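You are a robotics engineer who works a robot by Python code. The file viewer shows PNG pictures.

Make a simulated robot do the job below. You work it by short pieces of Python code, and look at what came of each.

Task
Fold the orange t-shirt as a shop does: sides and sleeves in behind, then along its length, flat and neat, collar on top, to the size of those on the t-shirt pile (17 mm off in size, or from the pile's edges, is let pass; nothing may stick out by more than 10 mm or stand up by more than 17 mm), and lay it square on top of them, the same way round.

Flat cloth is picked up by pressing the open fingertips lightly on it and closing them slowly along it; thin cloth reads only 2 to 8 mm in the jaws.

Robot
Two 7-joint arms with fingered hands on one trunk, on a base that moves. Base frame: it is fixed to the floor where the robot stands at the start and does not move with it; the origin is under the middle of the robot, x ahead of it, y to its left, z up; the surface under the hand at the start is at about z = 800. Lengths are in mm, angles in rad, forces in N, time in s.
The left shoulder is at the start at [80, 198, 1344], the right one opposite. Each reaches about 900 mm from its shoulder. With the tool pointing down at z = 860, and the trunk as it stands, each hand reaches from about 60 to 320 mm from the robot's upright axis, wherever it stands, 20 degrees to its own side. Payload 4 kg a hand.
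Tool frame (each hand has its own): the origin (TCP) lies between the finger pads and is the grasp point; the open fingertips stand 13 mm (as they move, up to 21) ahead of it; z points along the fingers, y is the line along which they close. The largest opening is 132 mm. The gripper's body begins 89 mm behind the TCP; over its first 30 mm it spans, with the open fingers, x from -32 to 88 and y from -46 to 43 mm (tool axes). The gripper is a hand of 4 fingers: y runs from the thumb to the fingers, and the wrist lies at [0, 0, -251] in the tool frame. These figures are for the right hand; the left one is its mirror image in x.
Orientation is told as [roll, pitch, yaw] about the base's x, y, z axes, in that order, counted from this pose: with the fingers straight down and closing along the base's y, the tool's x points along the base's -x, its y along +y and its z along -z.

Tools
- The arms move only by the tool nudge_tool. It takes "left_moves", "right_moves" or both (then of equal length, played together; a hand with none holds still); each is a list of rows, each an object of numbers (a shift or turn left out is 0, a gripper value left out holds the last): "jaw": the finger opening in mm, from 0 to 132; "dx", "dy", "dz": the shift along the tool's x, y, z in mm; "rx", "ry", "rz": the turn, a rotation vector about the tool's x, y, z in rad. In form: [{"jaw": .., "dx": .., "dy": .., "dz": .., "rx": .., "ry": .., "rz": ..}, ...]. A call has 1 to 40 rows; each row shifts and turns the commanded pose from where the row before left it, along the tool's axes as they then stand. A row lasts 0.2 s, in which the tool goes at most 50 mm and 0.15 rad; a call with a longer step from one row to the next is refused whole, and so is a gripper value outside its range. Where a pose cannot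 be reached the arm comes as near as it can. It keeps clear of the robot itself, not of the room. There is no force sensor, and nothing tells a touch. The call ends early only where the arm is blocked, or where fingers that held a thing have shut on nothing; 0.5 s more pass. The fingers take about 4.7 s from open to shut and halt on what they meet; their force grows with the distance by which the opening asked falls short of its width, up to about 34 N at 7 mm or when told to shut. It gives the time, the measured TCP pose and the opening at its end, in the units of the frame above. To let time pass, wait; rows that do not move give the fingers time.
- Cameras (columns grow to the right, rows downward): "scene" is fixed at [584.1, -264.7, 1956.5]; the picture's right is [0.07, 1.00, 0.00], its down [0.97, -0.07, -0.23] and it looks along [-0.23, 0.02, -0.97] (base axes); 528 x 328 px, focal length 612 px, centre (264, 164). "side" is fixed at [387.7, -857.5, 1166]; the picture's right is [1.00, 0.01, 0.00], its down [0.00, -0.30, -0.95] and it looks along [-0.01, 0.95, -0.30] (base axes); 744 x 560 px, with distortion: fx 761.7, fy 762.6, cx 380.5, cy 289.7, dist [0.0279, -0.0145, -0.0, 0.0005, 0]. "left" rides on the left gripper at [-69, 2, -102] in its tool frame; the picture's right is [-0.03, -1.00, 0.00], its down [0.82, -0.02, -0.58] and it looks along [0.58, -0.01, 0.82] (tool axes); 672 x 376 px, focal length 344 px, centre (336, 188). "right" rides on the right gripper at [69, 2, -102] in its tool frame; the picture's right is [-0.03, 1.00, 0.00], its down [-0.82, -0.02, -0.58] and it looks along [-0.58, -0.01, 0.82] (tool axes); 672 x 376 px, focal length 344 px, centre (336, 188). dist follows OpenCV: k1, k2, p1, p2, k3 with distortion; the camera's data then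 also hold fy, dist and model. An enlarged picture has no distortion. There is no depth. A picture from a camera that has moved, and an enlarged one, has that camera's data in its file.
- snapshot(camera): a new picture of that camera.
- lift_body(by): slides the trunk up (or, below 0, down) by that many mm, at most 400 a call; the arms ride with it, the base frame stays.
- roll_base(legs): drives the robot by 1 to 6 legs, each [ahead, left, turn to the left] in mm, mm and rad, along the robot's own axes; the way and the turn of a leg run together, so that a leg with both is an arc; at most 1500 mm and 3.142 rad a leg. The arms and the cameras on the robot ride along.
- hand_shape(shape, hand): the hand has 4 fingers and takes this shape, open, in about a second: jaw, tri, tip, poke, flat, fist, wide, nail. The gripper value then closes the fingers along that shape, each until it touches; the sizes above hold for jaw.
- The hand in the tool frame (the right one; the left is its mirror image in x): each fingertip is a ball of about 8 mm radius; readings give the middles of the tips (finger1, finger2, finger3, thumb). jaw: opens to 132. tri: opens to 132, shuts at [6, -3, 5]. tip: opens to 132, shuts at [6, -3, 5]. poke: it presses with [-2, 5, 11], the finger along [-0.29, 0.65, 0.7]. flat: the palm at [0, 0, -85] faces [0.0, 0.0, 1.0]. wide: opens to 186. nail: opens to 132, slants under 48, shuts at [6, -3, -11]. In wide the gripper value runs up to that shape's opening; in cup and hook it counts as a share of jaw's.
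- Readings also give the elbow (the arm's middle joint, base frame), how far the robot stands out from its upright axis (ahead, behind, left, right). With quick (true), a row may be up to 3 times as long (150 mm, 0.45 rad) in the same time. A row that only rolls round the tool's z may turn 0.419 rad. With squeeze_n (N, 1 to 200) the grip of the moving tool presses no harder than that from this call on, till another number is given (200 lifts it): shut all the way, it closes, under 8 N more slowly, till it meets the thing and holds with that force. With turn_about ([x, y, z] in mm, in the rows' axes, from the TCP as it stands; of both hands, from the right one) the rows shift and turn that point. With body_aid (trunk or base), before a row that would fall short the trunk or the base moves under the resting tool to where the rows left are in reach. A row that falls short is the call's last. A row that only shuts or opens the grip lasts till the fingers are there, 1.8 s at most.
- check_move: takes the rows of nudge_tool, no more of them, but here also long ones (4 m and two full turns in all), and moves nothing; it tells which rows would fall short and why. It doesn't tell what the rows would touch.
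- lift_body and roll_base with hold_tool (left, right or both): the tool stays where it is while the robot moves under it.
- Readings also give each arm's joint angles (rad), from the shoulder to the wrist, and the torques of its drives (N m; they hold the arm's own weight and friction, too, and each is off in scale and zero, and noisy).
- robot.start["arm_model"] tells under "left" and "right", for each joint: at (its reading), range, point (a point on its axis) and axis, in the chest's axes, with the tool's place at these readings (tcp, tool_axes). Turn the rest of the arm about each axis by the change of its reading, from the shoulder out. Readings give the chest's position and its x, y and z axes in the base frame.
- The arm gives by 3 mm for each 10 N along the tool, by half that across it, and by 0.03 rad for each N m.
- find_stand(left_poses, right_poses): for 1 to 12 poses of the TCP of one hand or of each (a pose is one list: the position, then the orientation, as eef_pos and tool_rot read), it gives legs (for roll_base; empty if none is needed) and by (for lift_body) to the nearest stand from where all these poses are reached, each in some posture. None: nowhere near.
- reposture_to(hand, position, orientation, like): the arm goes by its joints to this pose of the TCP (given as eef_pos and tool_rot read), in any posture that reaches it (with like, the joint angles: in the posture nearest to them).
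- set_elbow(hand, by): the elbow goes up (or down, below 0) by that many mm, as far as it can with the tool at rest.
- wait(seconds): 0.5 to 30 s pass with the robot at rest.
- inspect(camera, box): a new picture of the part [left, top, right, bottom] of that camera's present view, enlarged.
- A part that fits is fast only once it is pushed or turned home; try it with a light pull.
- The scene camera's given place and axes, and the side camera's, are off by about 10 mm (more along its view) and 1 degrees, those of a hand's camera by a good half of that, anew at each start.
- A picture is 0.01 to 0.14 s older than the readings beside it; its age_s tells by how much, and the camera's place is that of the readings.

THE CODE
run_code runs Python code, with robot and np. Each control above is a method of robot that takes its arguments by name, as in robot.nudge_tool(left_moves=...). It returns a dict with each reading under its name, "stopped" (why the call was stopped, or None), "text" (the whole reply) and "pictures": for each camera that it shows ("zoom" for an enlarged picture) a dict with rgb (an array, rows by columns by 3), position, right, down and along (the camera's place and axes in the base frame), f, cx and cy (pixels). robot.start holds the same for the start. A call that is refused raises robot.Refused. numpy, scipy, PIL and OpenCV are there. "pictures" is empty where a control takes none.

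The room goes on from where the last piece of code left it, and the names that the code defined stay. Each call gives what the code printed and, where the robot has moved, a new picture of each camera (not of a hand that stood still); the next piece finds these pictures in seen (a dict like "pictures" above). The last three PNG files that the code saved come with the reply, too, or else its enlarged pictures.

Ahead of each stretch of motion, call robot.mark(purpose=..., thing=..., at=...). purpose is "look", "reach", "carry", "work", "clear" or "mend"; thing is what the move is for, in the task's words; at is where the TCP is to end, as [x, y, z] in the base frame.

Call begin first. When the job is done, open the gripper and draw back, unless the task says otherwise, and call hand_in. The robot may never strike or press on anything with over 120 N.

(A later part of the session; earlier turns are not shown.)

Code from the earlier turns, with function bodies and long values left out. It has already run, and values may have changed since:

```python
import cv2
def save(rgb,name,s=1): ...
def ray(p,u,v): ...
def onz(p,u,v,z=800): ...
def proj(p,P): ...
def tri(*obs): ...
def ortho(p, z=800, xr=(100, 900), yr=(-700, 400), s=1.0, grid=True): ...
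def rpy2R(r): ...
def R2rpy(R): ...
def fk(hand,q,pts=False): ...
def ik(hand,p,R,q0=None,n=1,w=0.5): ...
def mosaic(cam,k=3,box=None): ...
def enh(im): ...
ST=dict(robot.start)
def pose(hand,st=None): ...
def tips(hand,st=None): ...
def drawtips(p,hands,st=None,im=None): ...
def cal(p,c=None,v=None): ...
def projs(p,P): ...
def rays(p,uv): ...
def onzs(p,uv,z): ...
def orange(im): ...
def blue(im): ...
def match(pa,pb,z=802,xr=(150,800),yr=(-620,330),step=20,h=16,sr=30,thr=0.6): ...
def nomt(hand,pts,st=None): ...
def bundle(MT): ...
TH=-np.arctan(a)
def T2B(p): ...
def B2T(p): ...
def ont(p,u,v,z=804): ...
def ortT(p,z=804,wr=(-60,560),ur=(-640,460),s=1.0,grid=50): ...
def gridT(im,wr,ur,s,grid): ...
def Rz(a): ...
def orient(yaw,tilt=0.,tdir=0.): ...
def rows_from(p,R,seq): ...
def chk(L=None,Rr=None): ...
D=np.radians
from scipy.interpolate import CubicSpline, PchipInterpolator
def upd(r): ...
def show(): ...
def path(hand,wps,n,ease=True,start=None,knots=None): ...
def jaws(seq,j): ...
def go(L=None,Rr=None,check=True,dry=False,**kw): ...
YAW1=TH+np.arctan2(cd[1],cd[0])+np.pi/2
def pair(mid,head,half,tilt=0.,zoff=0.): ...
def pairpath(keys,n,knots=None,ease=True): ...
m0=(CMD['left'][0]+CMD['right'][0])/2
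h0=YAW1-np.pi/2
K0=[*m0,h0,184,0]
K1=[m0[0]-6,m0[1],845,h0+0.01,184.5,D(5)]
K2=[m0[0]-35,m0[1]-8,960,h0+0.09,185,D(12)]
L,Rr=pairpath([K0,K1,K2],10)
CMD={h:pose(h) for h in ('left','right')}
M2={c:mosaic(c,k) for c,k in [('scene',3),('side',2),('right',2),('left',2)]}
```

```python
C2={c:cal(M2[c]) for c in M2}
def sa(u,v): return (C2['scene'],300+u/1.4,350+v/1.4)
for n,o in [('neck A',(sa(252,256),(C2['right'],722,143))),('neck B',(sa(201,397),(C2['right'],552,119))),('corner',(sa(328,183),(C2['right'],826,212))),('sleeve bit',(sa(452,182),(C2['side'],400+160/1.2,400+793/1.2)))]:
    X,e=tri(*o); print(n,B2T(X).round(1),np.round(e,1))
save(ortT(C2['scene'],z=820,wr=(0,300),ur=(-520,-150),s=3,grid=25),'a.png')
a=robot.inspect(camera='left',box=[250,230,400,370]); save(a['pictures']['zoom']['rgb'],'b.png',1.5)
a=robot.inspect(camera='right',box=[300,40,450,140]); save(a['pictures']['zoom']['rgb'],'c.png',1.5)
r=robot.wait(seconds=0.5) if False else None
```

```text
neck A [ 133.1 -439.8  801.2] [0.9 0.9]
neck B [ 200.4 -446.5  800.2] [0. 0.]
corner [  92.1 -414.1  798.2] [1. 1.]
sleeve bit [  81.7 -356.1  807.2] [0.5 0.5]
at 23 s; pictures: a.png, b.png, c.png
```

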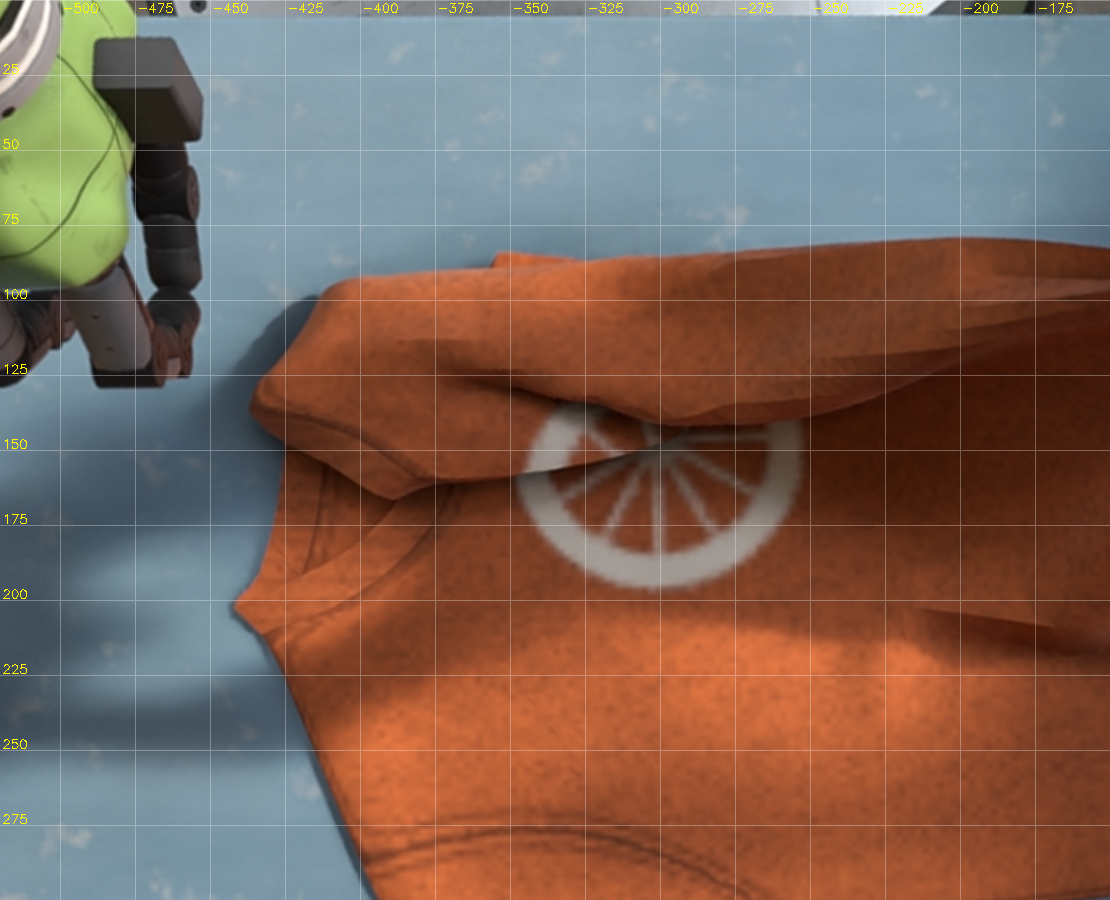

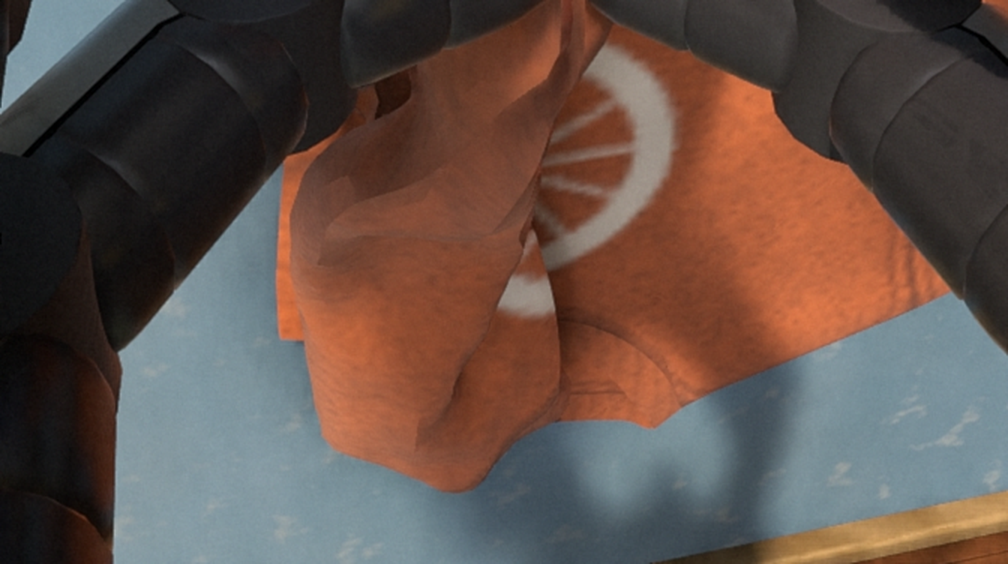

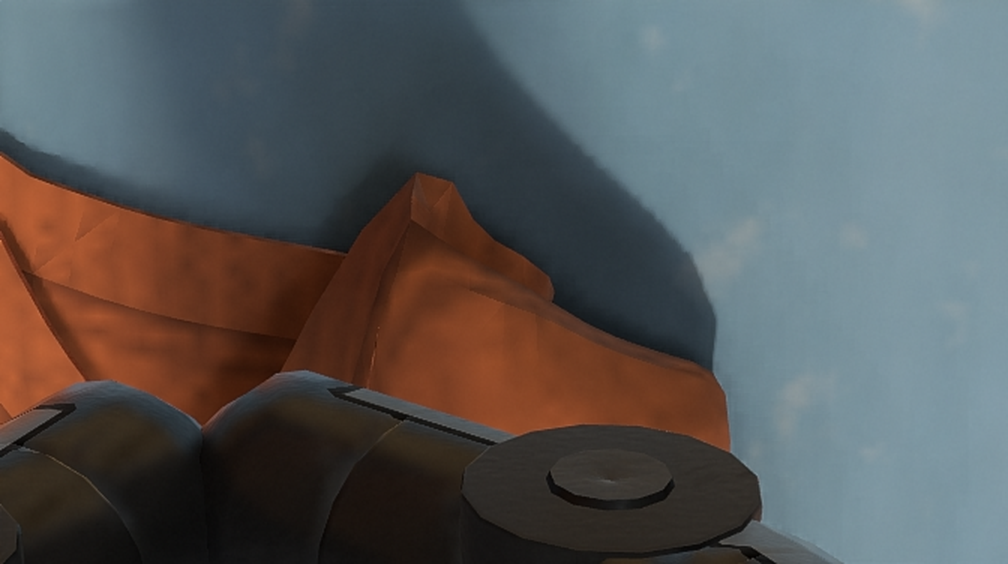

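```python
def sweep(pa,pb,wr,ur,zs,s=1.5,win=7):
    best=None
    def e(im):
        g=cv2.cvtColor(im,cv2.COLOR_RGB2GRAY).astype(np.float32); b=cv2.GaussianBlur(g,(0,0),3*s)
        return (cv2.GaussianBlur(g,(0,0),0.8*s)-b)/(b+10)
    S=[];OK=[]
    for z in zs:
        A=ortT(pa,z,wr,ur,s,0); B=ortT(pb,z,wr,ur,s,0); a,b=np.clip(e(A),-.06,.06),np.clip(e(B),-.06,.06)
        G=lambda x: cv2.GaussianBlur(x,(0,0),win*s*0.6)
        n=G(a*b)/np.sqrt(G(a*a)*G(b*b)+1e-12)
        S.append(np.where(orange(A)&orange(B),n,-1))
    S=np.array(S); return np.array(zs)[S.argmax(0)],S.max(0)
def heightpic(pa,pbs,wr,ur,zs,s=3,thr=0.45,step=12):
    Zs=[];Ss=[]
    for pb in pbs:
        Z,S=sweep(pa,pb,wr,ur,zs); Zs.append(Z); Ss.append(S)
    Ss=np.array(Ss); k=Ss.argmax(0); Z=np.take_along_axis(np.array(Zs),k[None],0)[0]; S=Ss.max(0)
    im=ortT(pa,float(np.median(Z[S>thr])),wr,ur,s,25)
    for w in np.arange(wr[0]+6,wr[1]-3,step):
        for u in np.arange(ur[0]+6,ur[1]-3,step):
            i,j=int((w-wr[0])*1.5),int((u-ur[0])*1.5)
            if S[i,j]>thr: cv2.putText(im,str(int(round(Z[i,j]-800))),(int((u-ur[0])*s)-8,int((w-wr[0])*s)+4),0,0.45,(0,255,255),1,cv2.LINE_AA)
    return im
sc=cal(mosaic('scene',6,[130,140,310,250])); lf=cal(mosaic('left',4,[250,210,420,370])); rt=cal(mosaic('right',4,[240,50,430,330]))
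save(heightpic(sc,[lf,rt,C2['side']],(60,220),(-460,-200),np.arange(800,880,1.5),s=5,step=8),'a.png')
```

```text
at 23 s; pictures: a.png
```

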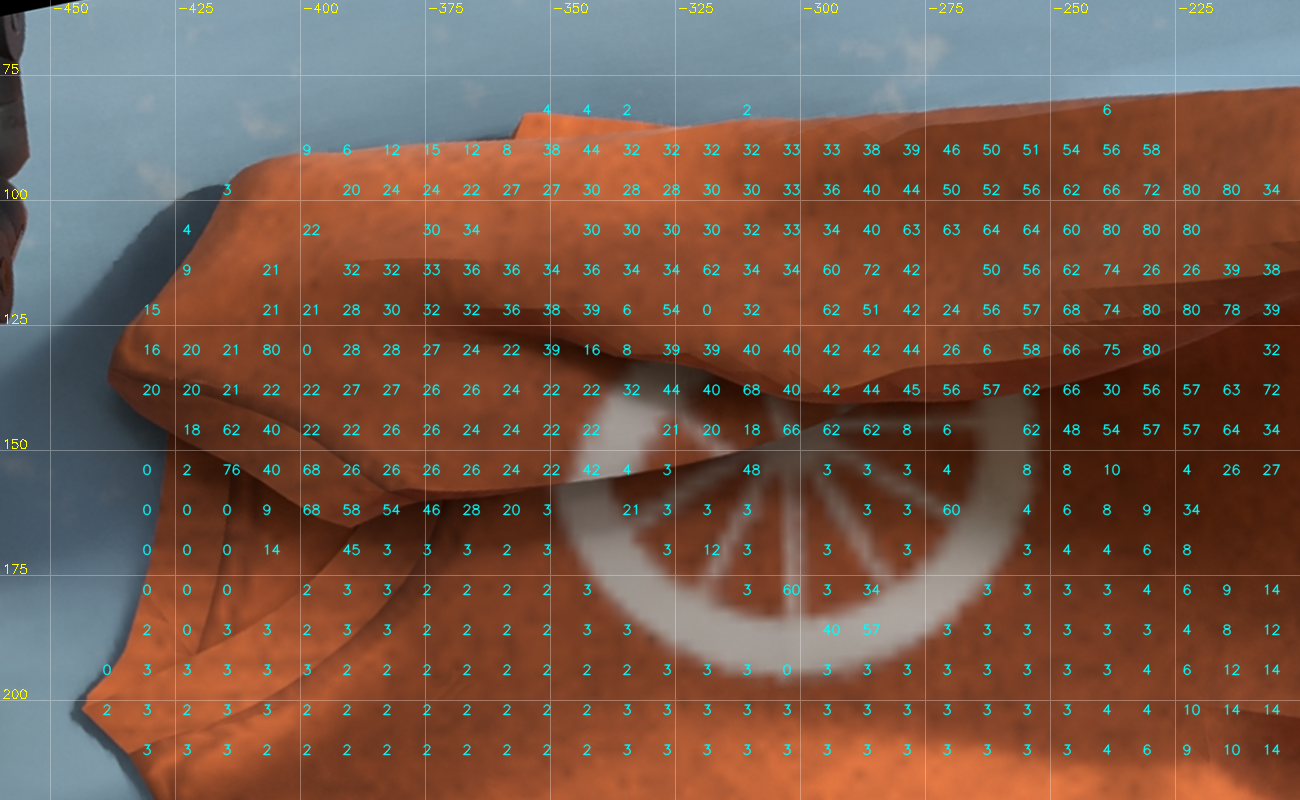

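```python
YT=TH+np.pi/2
g=T2B([113,-379,826])
robot.mark(purpose='mend',thing='orange t-shirt',at=g.round(0).tolist())
Rr=jaws(path('right',[(T2B([113,-385,868]),orient(YT)),(g,orient(YT))],12),54)
r=go(None,Rr); show()
```

```text
left T [118.5 -76.4 960.1] err [0.  0.4 0.3] rot err [ 0.001  0.002 -0.   ] jaw 13.3 tipz [0.6 1.3 2.4 2. ] low [950.  949.3 951.4 952.1] tq [-0.18, 10.4, 13.1, 6.36, 0.12, -0.21, 0.07]
right T [ 112.7 -379.   825.9] err [-0.3  0.  -0.1] rot err [ 0.002 -0.001 -0.   ] jaw 54.0 tipz [5.8 4.8 4.9 5.1] low [812.1 813.1 813.  812.8] tq [-0.72, 7.7, 11.43, 5.52, -0.18, 0.12, 0.28]
t 26.0 base [-121.5, -327.6, -0.005] chest [-117.7, -324.3, 1341.0]
at 26 s; pictures: scene, right, side
```

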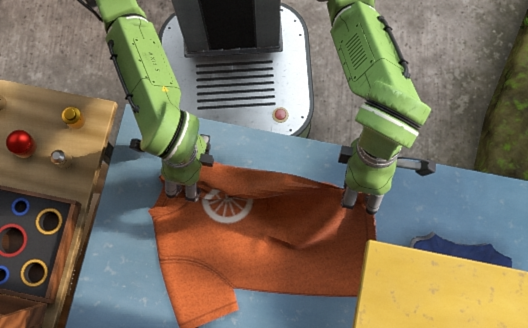

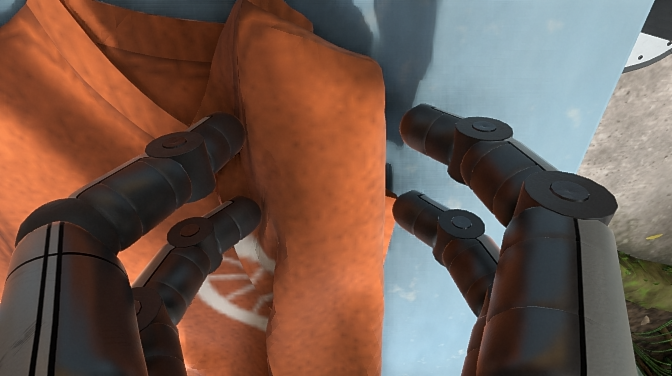

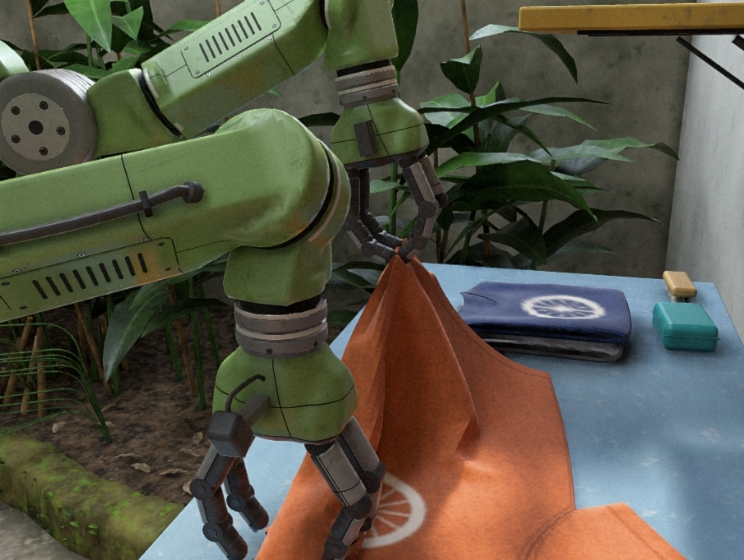

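```python
g2=g-[0,0,3]
robot.mark(purpose='mend',thing='orange t-shirt',at=g2.round(0).tolist())
r=go(None,[(g2,orient(YT),j) for j in [54,48,42,36,30,24,18,12,0,0,0]]); show(); print(ST['right_fingertips'])
a=robot.inspect(camera='right',box=[180,20,480,300])
```

```text
left T [118.5 -76.4 960. ] err [0.  0.4 0.2] rot err [ 0.001  0.002 -0.   ] jaw 13.3 tipz [0.6 1.3 2.4 2. ] low [949.9 949.2 951.3 952. ] tq [-0.28, 10.37, 12.83, 6.07, 0.11, -0.18, 0.06]
right T [ 113.3 -378.4  823.3] err [0.4 0.5 0.3] rot err [ 0.  0. -0.] jaw 18.0 tipz [0.9 2.3 2.4 2.3] low [814.4 813.  812.9 813. ] tq [-0.28, 7.08, 11.33, 5.37, -0.06, 0.1, 0.2]
t 29.4 base [-121.5, -327.6, -0.005] chest [-117.7, -324.3, 1341.0]
[[17.8, 8.1, 0.9], [-18.6, 10.3, 2.3], [-17.9, -10.0, 2.4], [17.9, -11.5, 2.3]]
at 29 s; pictures: scene, right, side, 264_zoom.png
```

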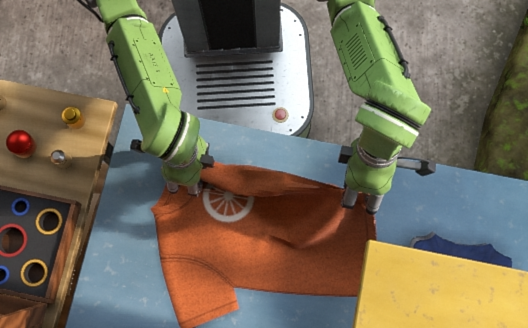

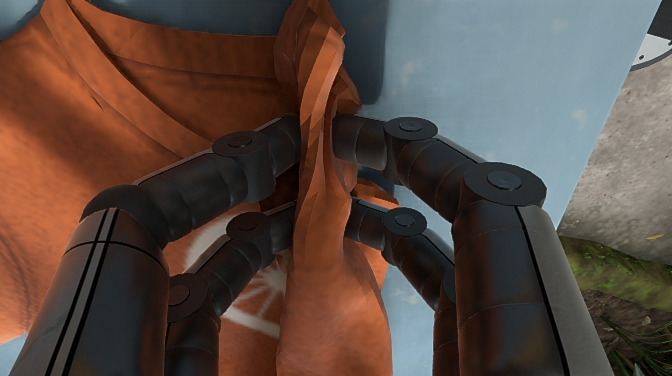

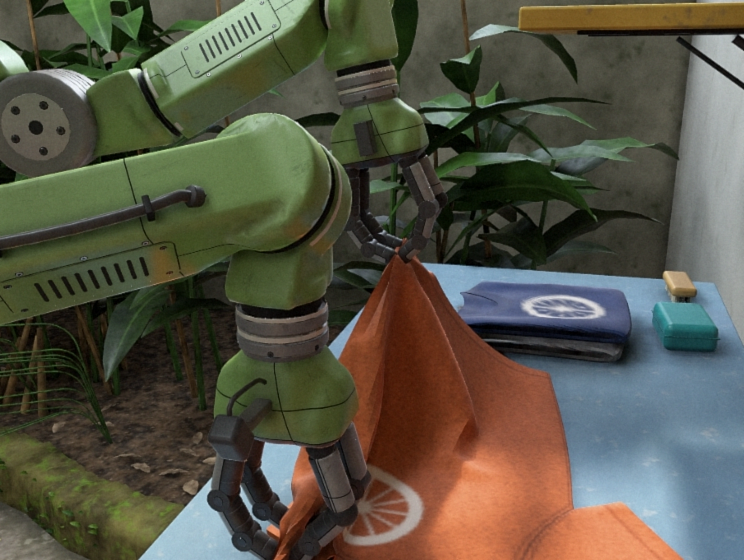

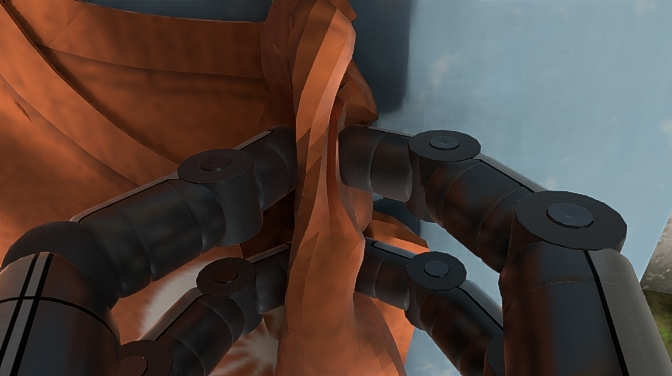

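```python
pL=CMD['left'][0]; hd=h0+0.09
e=np.array([-np.sin(hd),np.cos(hd),0]); tR=pL-336*e
robot.mark(purpose='mend',thing='orange t-shirt',at=tR.round(0).tolist())
Rr=path('right',[(T2B([114,-388,870]),orient(YT,D(4),hd)),(tR,orient(hd+np.pi/2,D(12),hd))],9)
print([round(np.linalg.norm(s[0]-pL)) for s in Rr])
r=go(None,Rr); show()
a=robot.snapshot(camera='left')
```

```text
[329, 327, 324, 323, 324, 326, 329, 333, 336]
left T [118.4 -76.6 960.1] err [-0.1  0.3  0.3] rot err [ 0.001  0.002 -0.   ] jaw 13.3 tipz [0.6 1.3 2.4 2. ] low [950.  949.3 951.4 952.1] tq [-0.2, 10.59, 13.02, 6.63, 0.13, -0.22, 0.01]
right T [ 122.8 -412.5  959.5] err [-0.3  0.4 -0.3] rot err [ 0.     0.001 -0.005] jaw 17.6 tipz [1.  1.  2.4 2.3] low [949.1 948.7 951.2 951.6] tq [-0.59, 5.75, 12.22, 5.31, -0.32, -0.09, 0.18]
t 31.6 base [-121.5, -327.6, -0.005] chest [-118.1, -324.4, 1341.0]
at 32 s; pictures: scene, right, side
```

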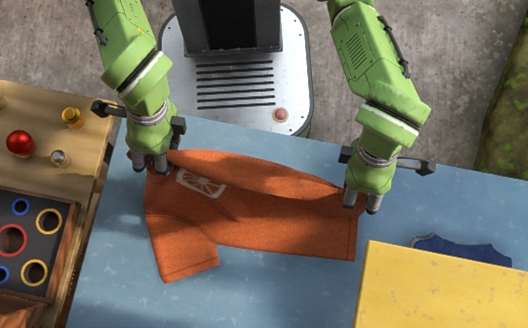

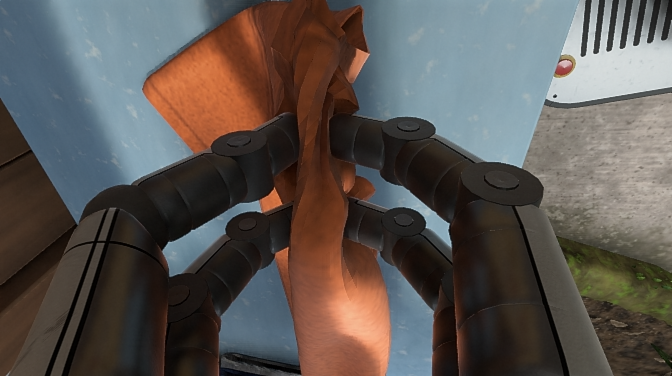

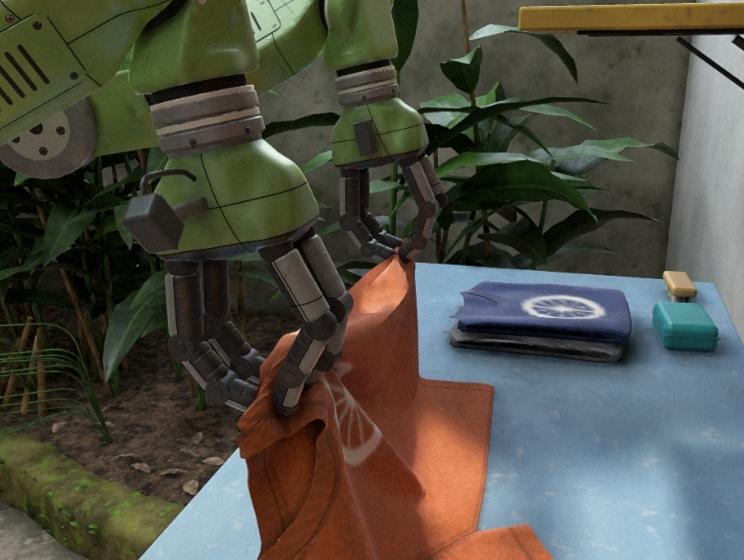

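```python
M3={c:mosaic(c,k) for c,k in [('side',2),('right',2),('left',2)]}
M3['scene']=mosaic('scene',4,[110,110,410,310])
save(M3['scene']['rgb'],'a.png'); save(M3['side']['rgb'][450:,350:1150],'b.png',1.5); save(np.vstack([M3['right']['rgb'],M3['left']['rgb']]),'c.png')
```

```text
at 32 s; pictures: a.png, b.png, c.png
```

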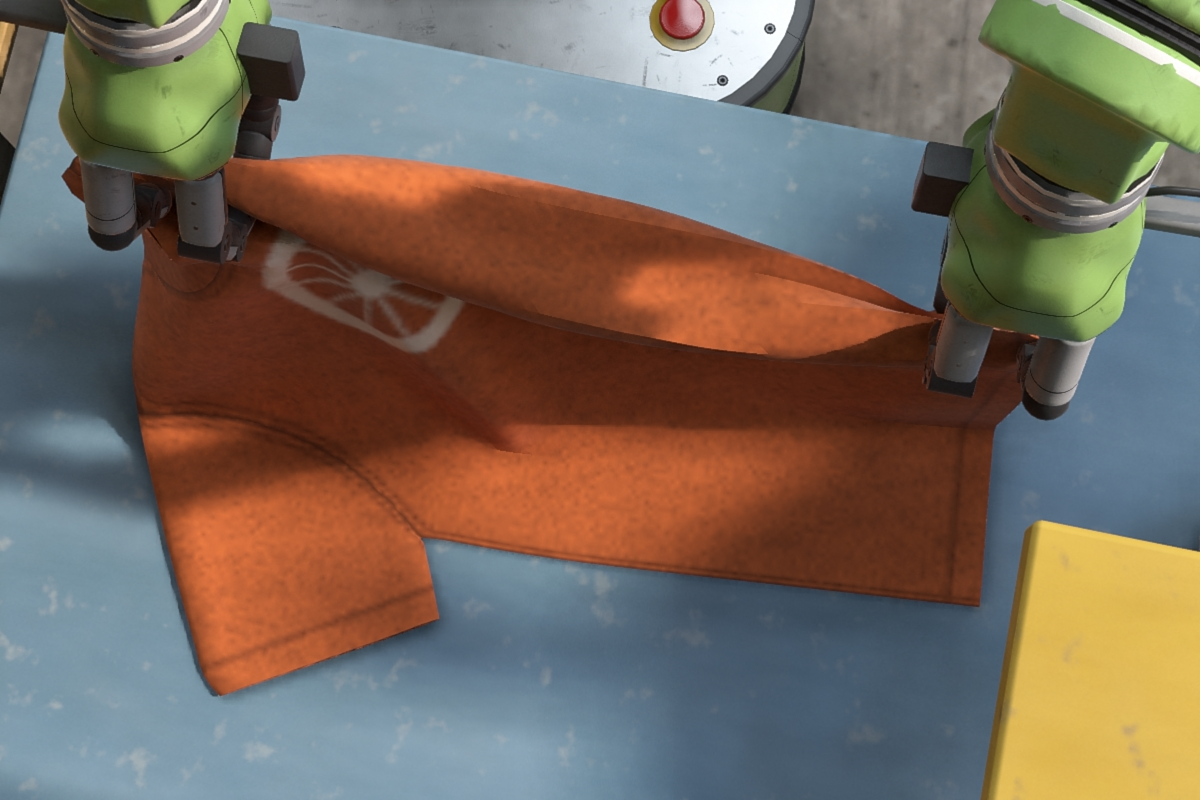

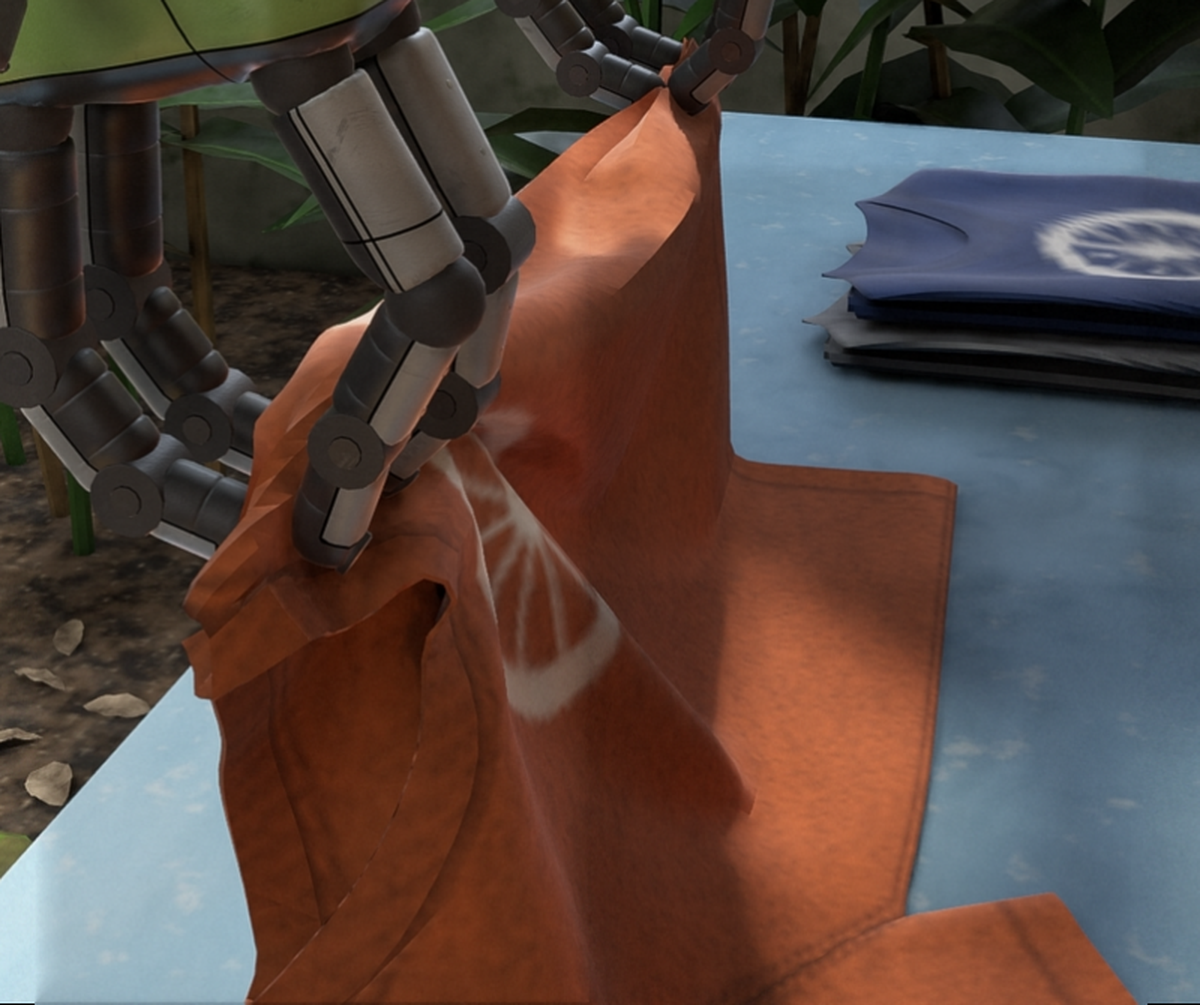

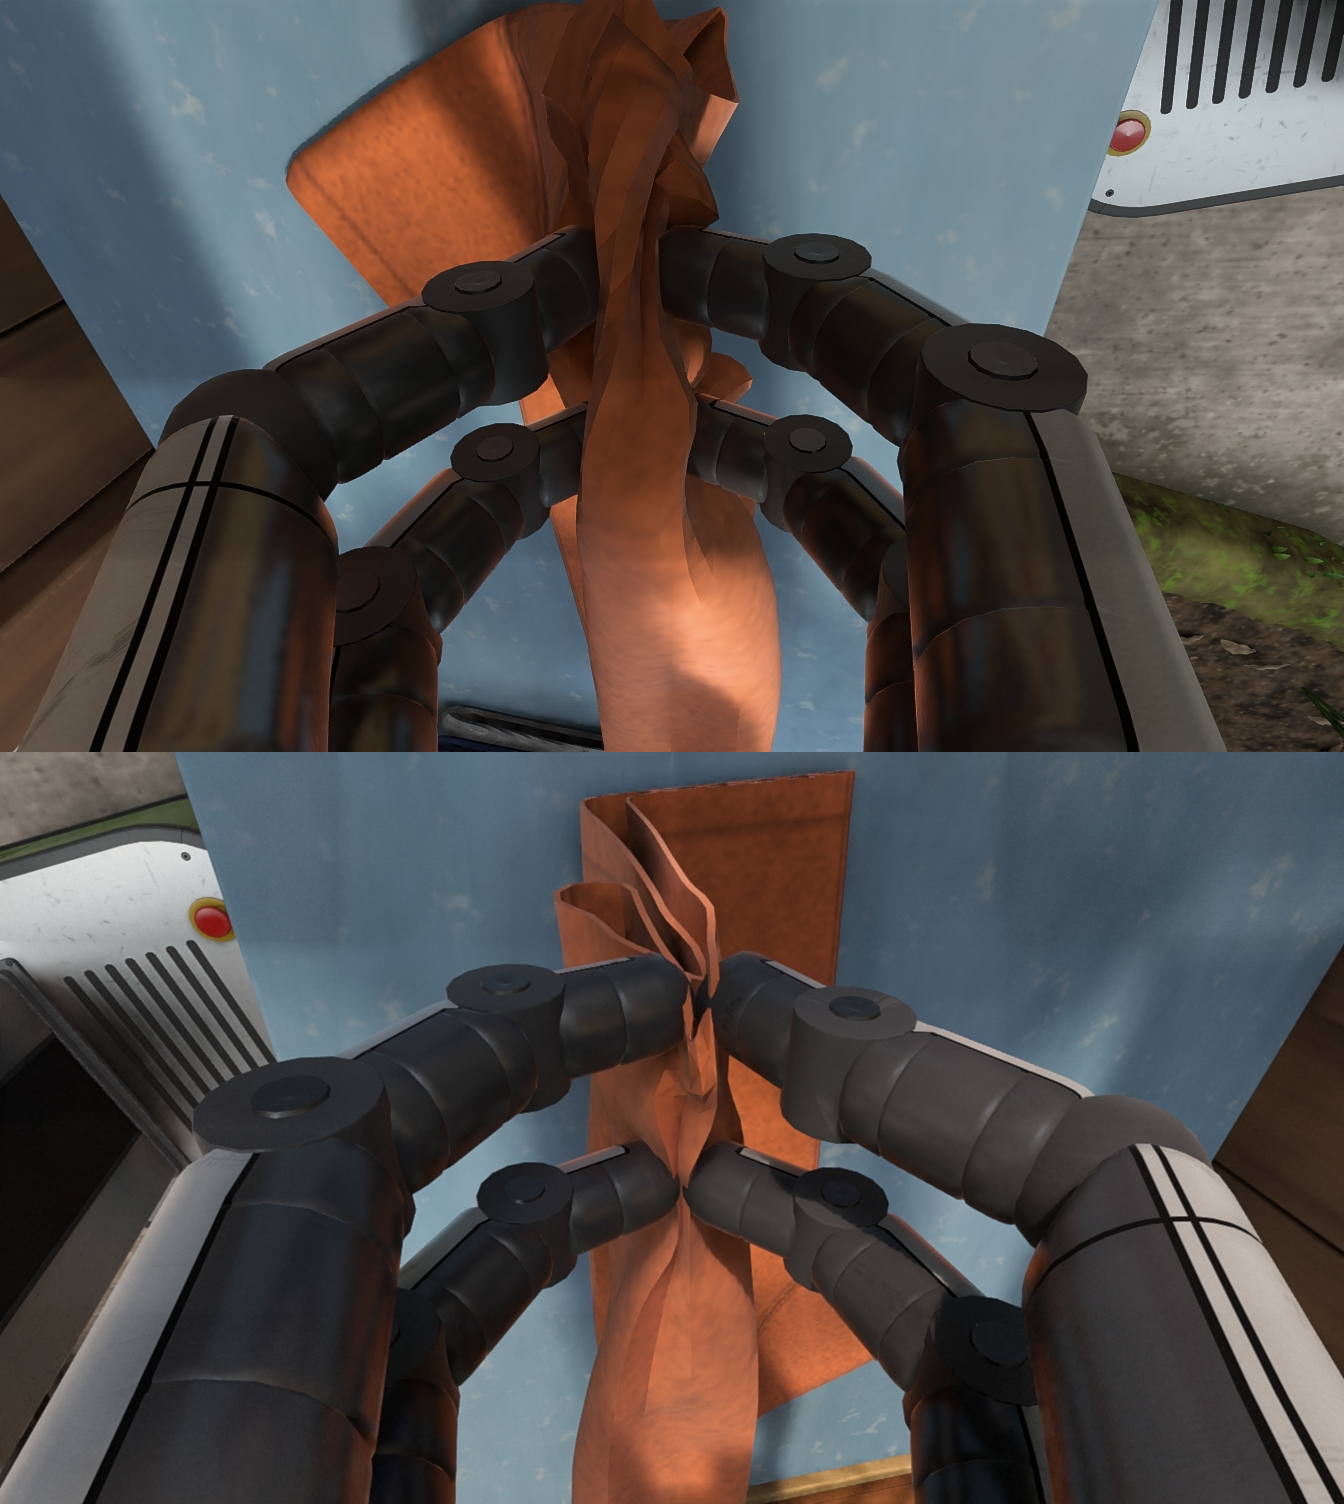

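```python
C3={c:cal(M3[c]) for c in M3}
save(heightpic(C3['scene'],[C3['left'],C3['right'],C3['side']],(70,180),(-400,-90),np.arange(890,980,1.5),s=4,step=10),'a.png')
def sb(u,v): return (C3['scene'],u,v)
for n,u,v in [('sleeve tip',217,697),('sleeve low',439,619),('armpit',425,538),('hem B',980,605),('hem bend',995,425)]: print(n,ont(C3['scene'],u,v,802))
```

```text
sleeve tip [ 327.  -382.9  802. ]
sleeve low [ 271.6 -290.1  802. ]
armpit [ 236.2 -304.8  802. ]
hem B [214.9 -45.  802. ]
hem bend [130.2 -52.1 802. ]
at 32 s; pictures: a.png
```

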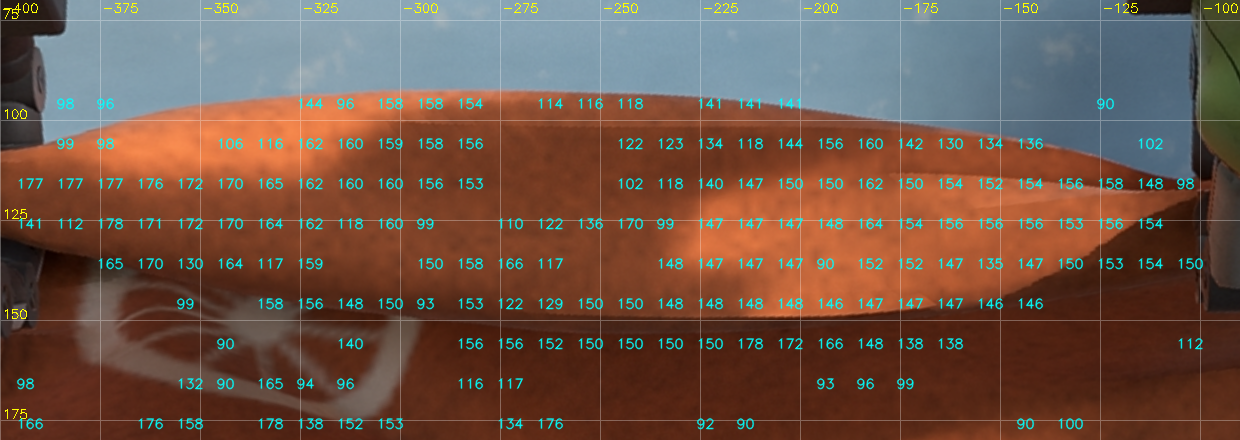

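```python
def sync(hands=('left','right')):
    for h in hands: CMD[h]=pose(h)
robot.mark(purpose='work',thing='orange t-shirt',at=[188,-494,1135])
old={h:CMD[h] for h in CMD}; z0=ST['chest position'][2]
r=robot.lift_body(by=85); upd(r); dzc=ST['chest position'][2]-z0
for h in CMD: CMD[h]=(old[h][0]+[0,0,dzc],old[h][1])
show()
m=(CMD['left'][0]+CMD['right'][0])/2
K0=[*m,hd,168,D(12)]; K1=[270,-297,1105,hd/2,168,D(17)]; K2=[190,-326,1135,0,168,D(19)]
L,Rr=pairpath([K0,K1,K2],12)
go(L,Rr,dry=True)
```

```text
left T [ 119.   -77.2 1044.2] err [ 0.3 -0.5 -0.4] rot err [ 0.001  0.002 -0.   ] jaw 13.3 tipz [0.6 1.3 2.4 2.2] low [1034.1 1033.4 1035.5 1035.9] tq [0.43, 10.11, 12.91, 6.32, 0.08, -0.24, 0.0]
right T [ 123.4 -412.8 1044.4] err [ 0.2 -0.1 -0.2] rot err [-0.002  0.002  0.002] jaw 17.6 tipz [1.  1.  2.4 2.3] low [1034.  1033.6 1036.1 1036.6] tq [-0.72, 4.96, 12.14, 5.82, -0.29, -0.12, 0.24]
t 33.8 base [-121.5, -327.6, -0.005] chest [-117.9, -324.5, 1425.8]
left_moves 12 25.3 0.03
right_moves 12 18.3 0.03
every row is in reach
at 34 s; pictures: scene, right, left, side
```

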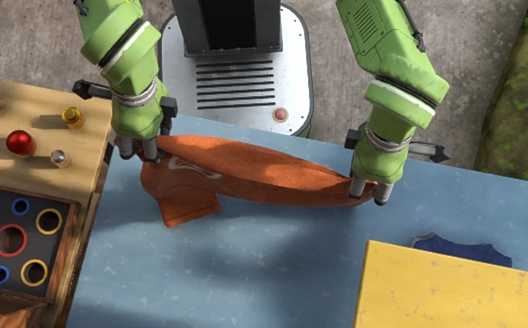

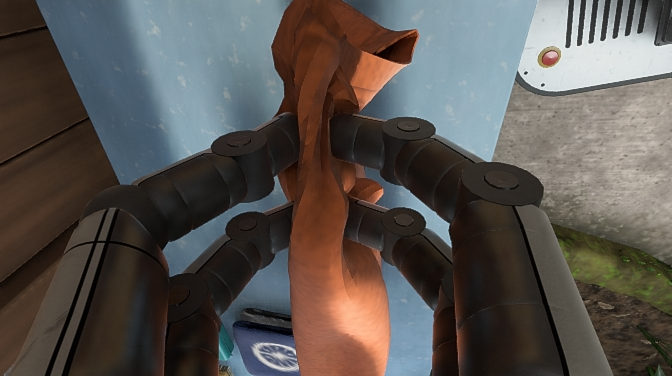

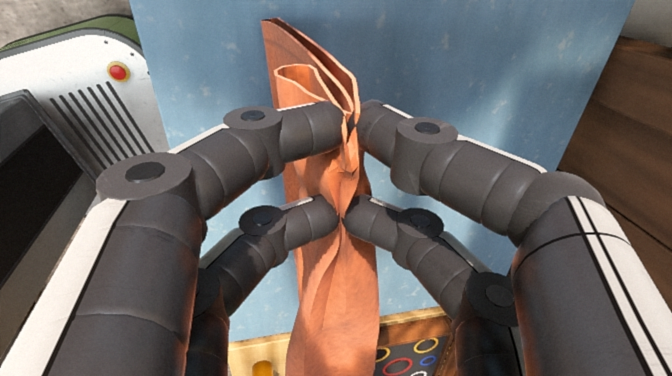

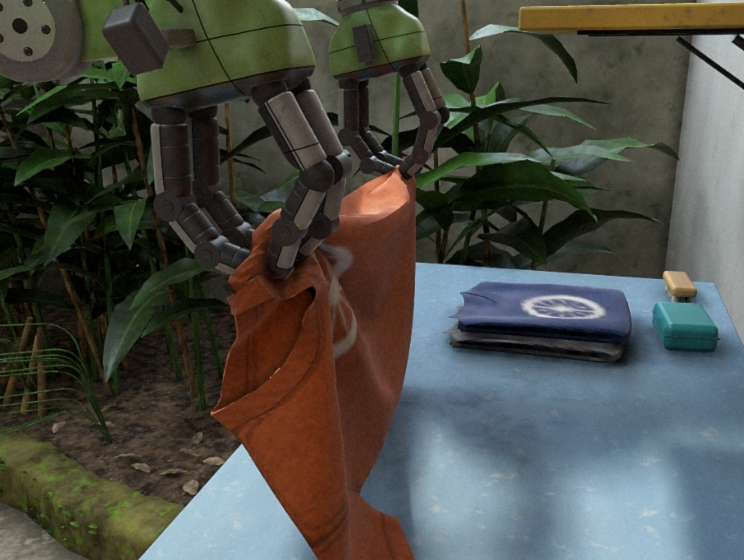

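```python
PILEV=[cal(mosaic('right',4,[200,290,330,376]))]
robot.mark(purpose='work',thing='orange t-shirt',at=Rr[-1][0].round(0).tolist())
r=go(L,Rr); show()
```

```text
left T [ -67.3 -182.9 1135.4] err [-0.3 -1.3  0.4] rot err [ 0.003 -0.    -0.002] jaw 13.3 tipz [0.5 1.3 2.4 2.2] low [1124.9 1123.7 1127.6 1128.2] tq [-0.51, -0.45, 8.7, 5.5, -0.09, -0.29, 0.07]
right T [  19.2 -506.5 1135. ] err [-0.5 -0.2  0. ] rot err [ 0.002  0.002 -0.002] jaw 16.9 tipz [1.  1.  2.4 3.2] low [1123.7 1123.2 1128.  1127.4] tq [-0.1, -0.66, 8.64, 4.88, -0.09, -0.23, 0.12]
t 38.1 base [-121.5, -327.6, -0.005] chest [-120.2, -324.8, 1422.2]
at 38 s; pictures: scene, right, left, side, 314_zoom.png
```

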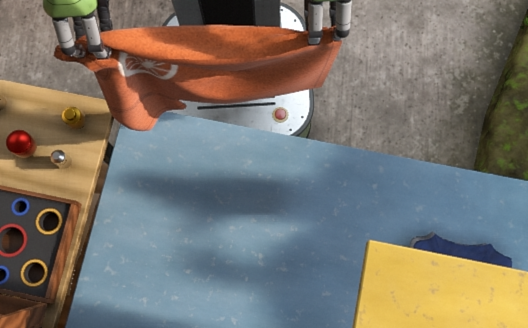

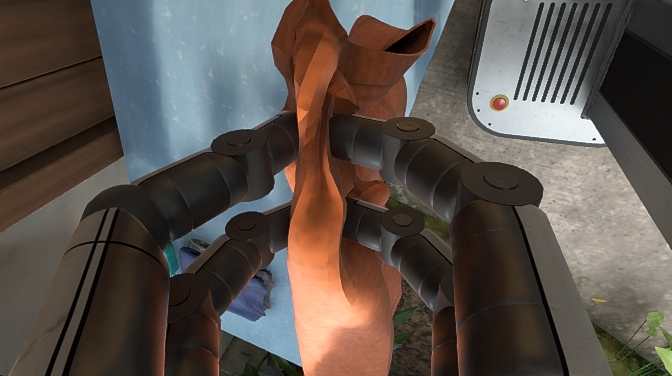

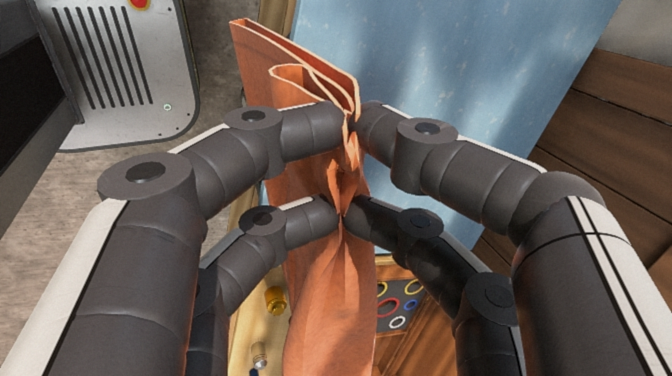

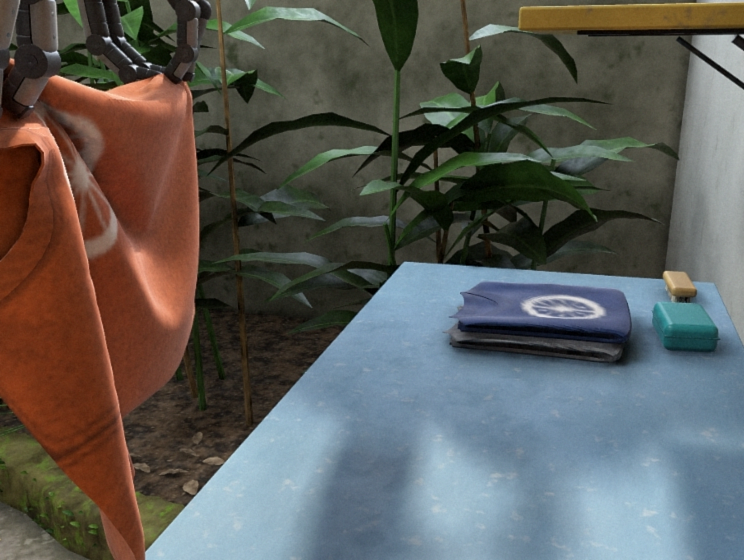

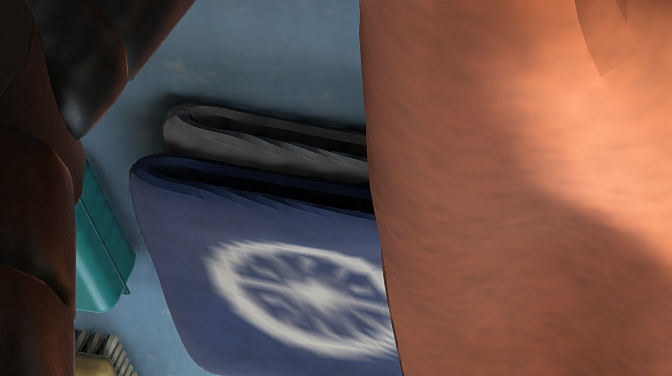

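```python
M4={'scene':mosaic('scene',4,[40,0,380,170]),'side':mosaic('side',2,[0,30,372,560])}
EMPTY=mosaic('scene',3)
save(M4['scene']['rgb'],'a.png'); save(M4['side']['rgb'],'b.png')
a=robot.inspect(camera='right',box=[250,0,460,230]); save(a['pictures']['zoom']['rgb'],'c.png',1.5)
```

```text
at 39 s; pictures: a.png, b.png, c.png
```

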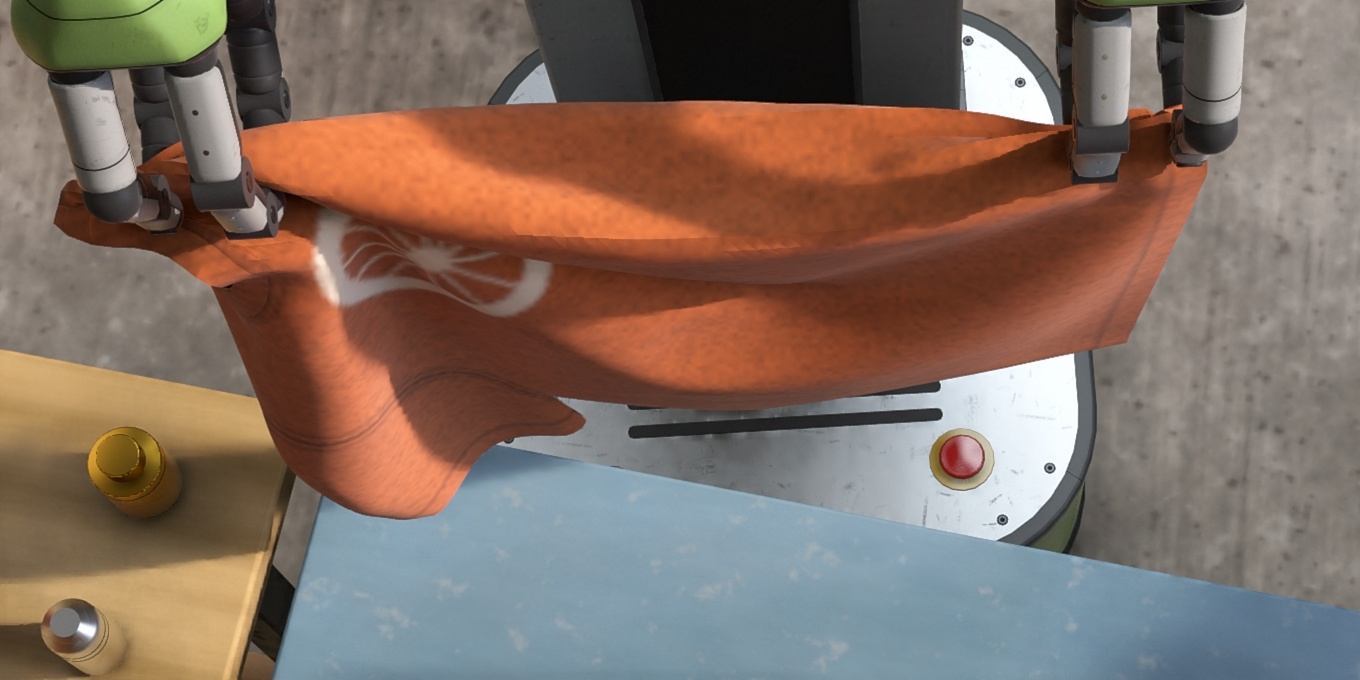

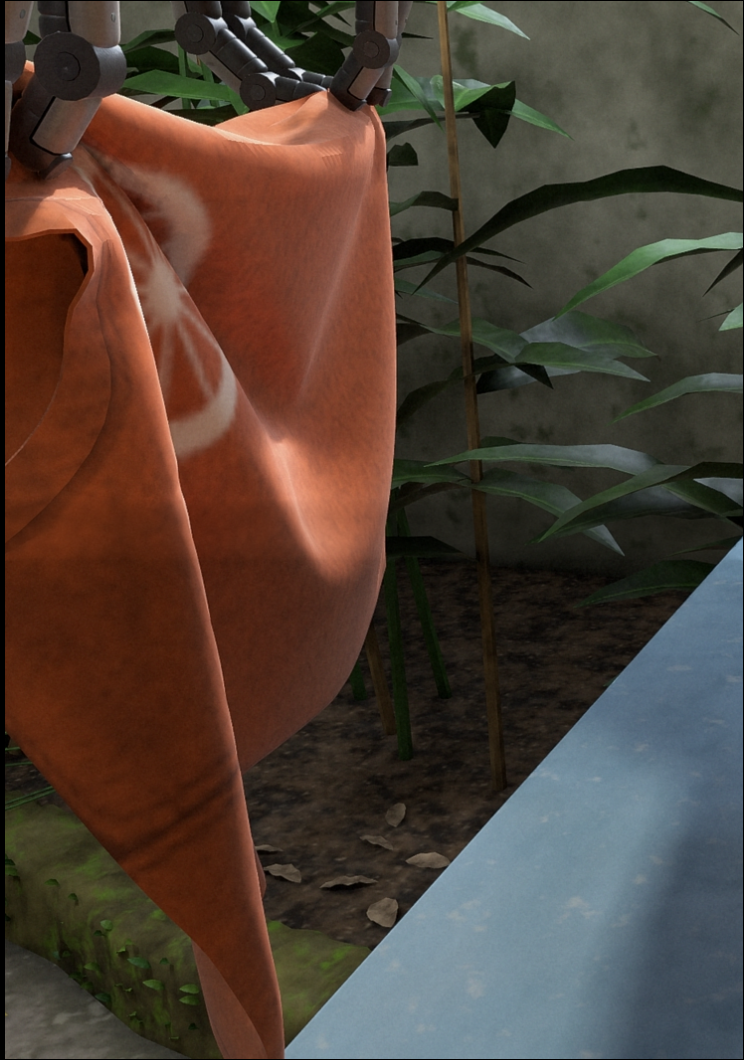

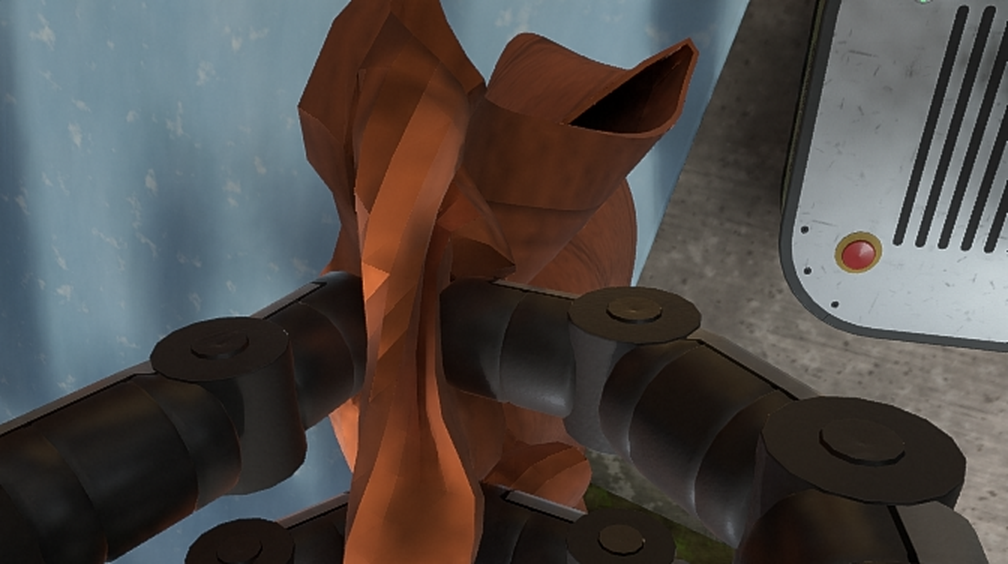

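```python
K0=[190,-326,1135,0,168,D(19)]
L,Rr=pairpath([K0,[232,-326,1108,0,168,D(18)],[305,-326,1035,0,168,D(16)],[392,-326,948,0,168,D(14)]],11)
robot.mark(purpose='work',thing='orange t-shirt',at=[540,-494,816])
r=go(L,Rr); show()
```

```text
left T [ 128.4 -130.2  947.9] err [ 0.3 -1.  -0.1] rot err [0.002 0.    0.   ] jaw 13.3 tipz [0.5 1.3 2.4 2.2] low [937.9 936.8 939.4 939.9] tq [0.04, 9.44, 11.78, 6.77, -0.12, -0.22, 0.03]
right T [ 214.4 -454.1  948.3] err [-0.4 -0.1  0.3] rot err [0.002 0.    0.   ] jaw 16.9 tipz [1.  1.  2.4 3.2] low [937.6 937.2 940.4 939.7] tq [-0.34, 7.75, 11.62, 5.98, -0.13, -0.17, 0.14]
t 42.3 base [-121.5, -327.6, -0.005] chest [-117.4, -324.7, 1422.2]
at 42 s; pictures: scene, right, left, side
```

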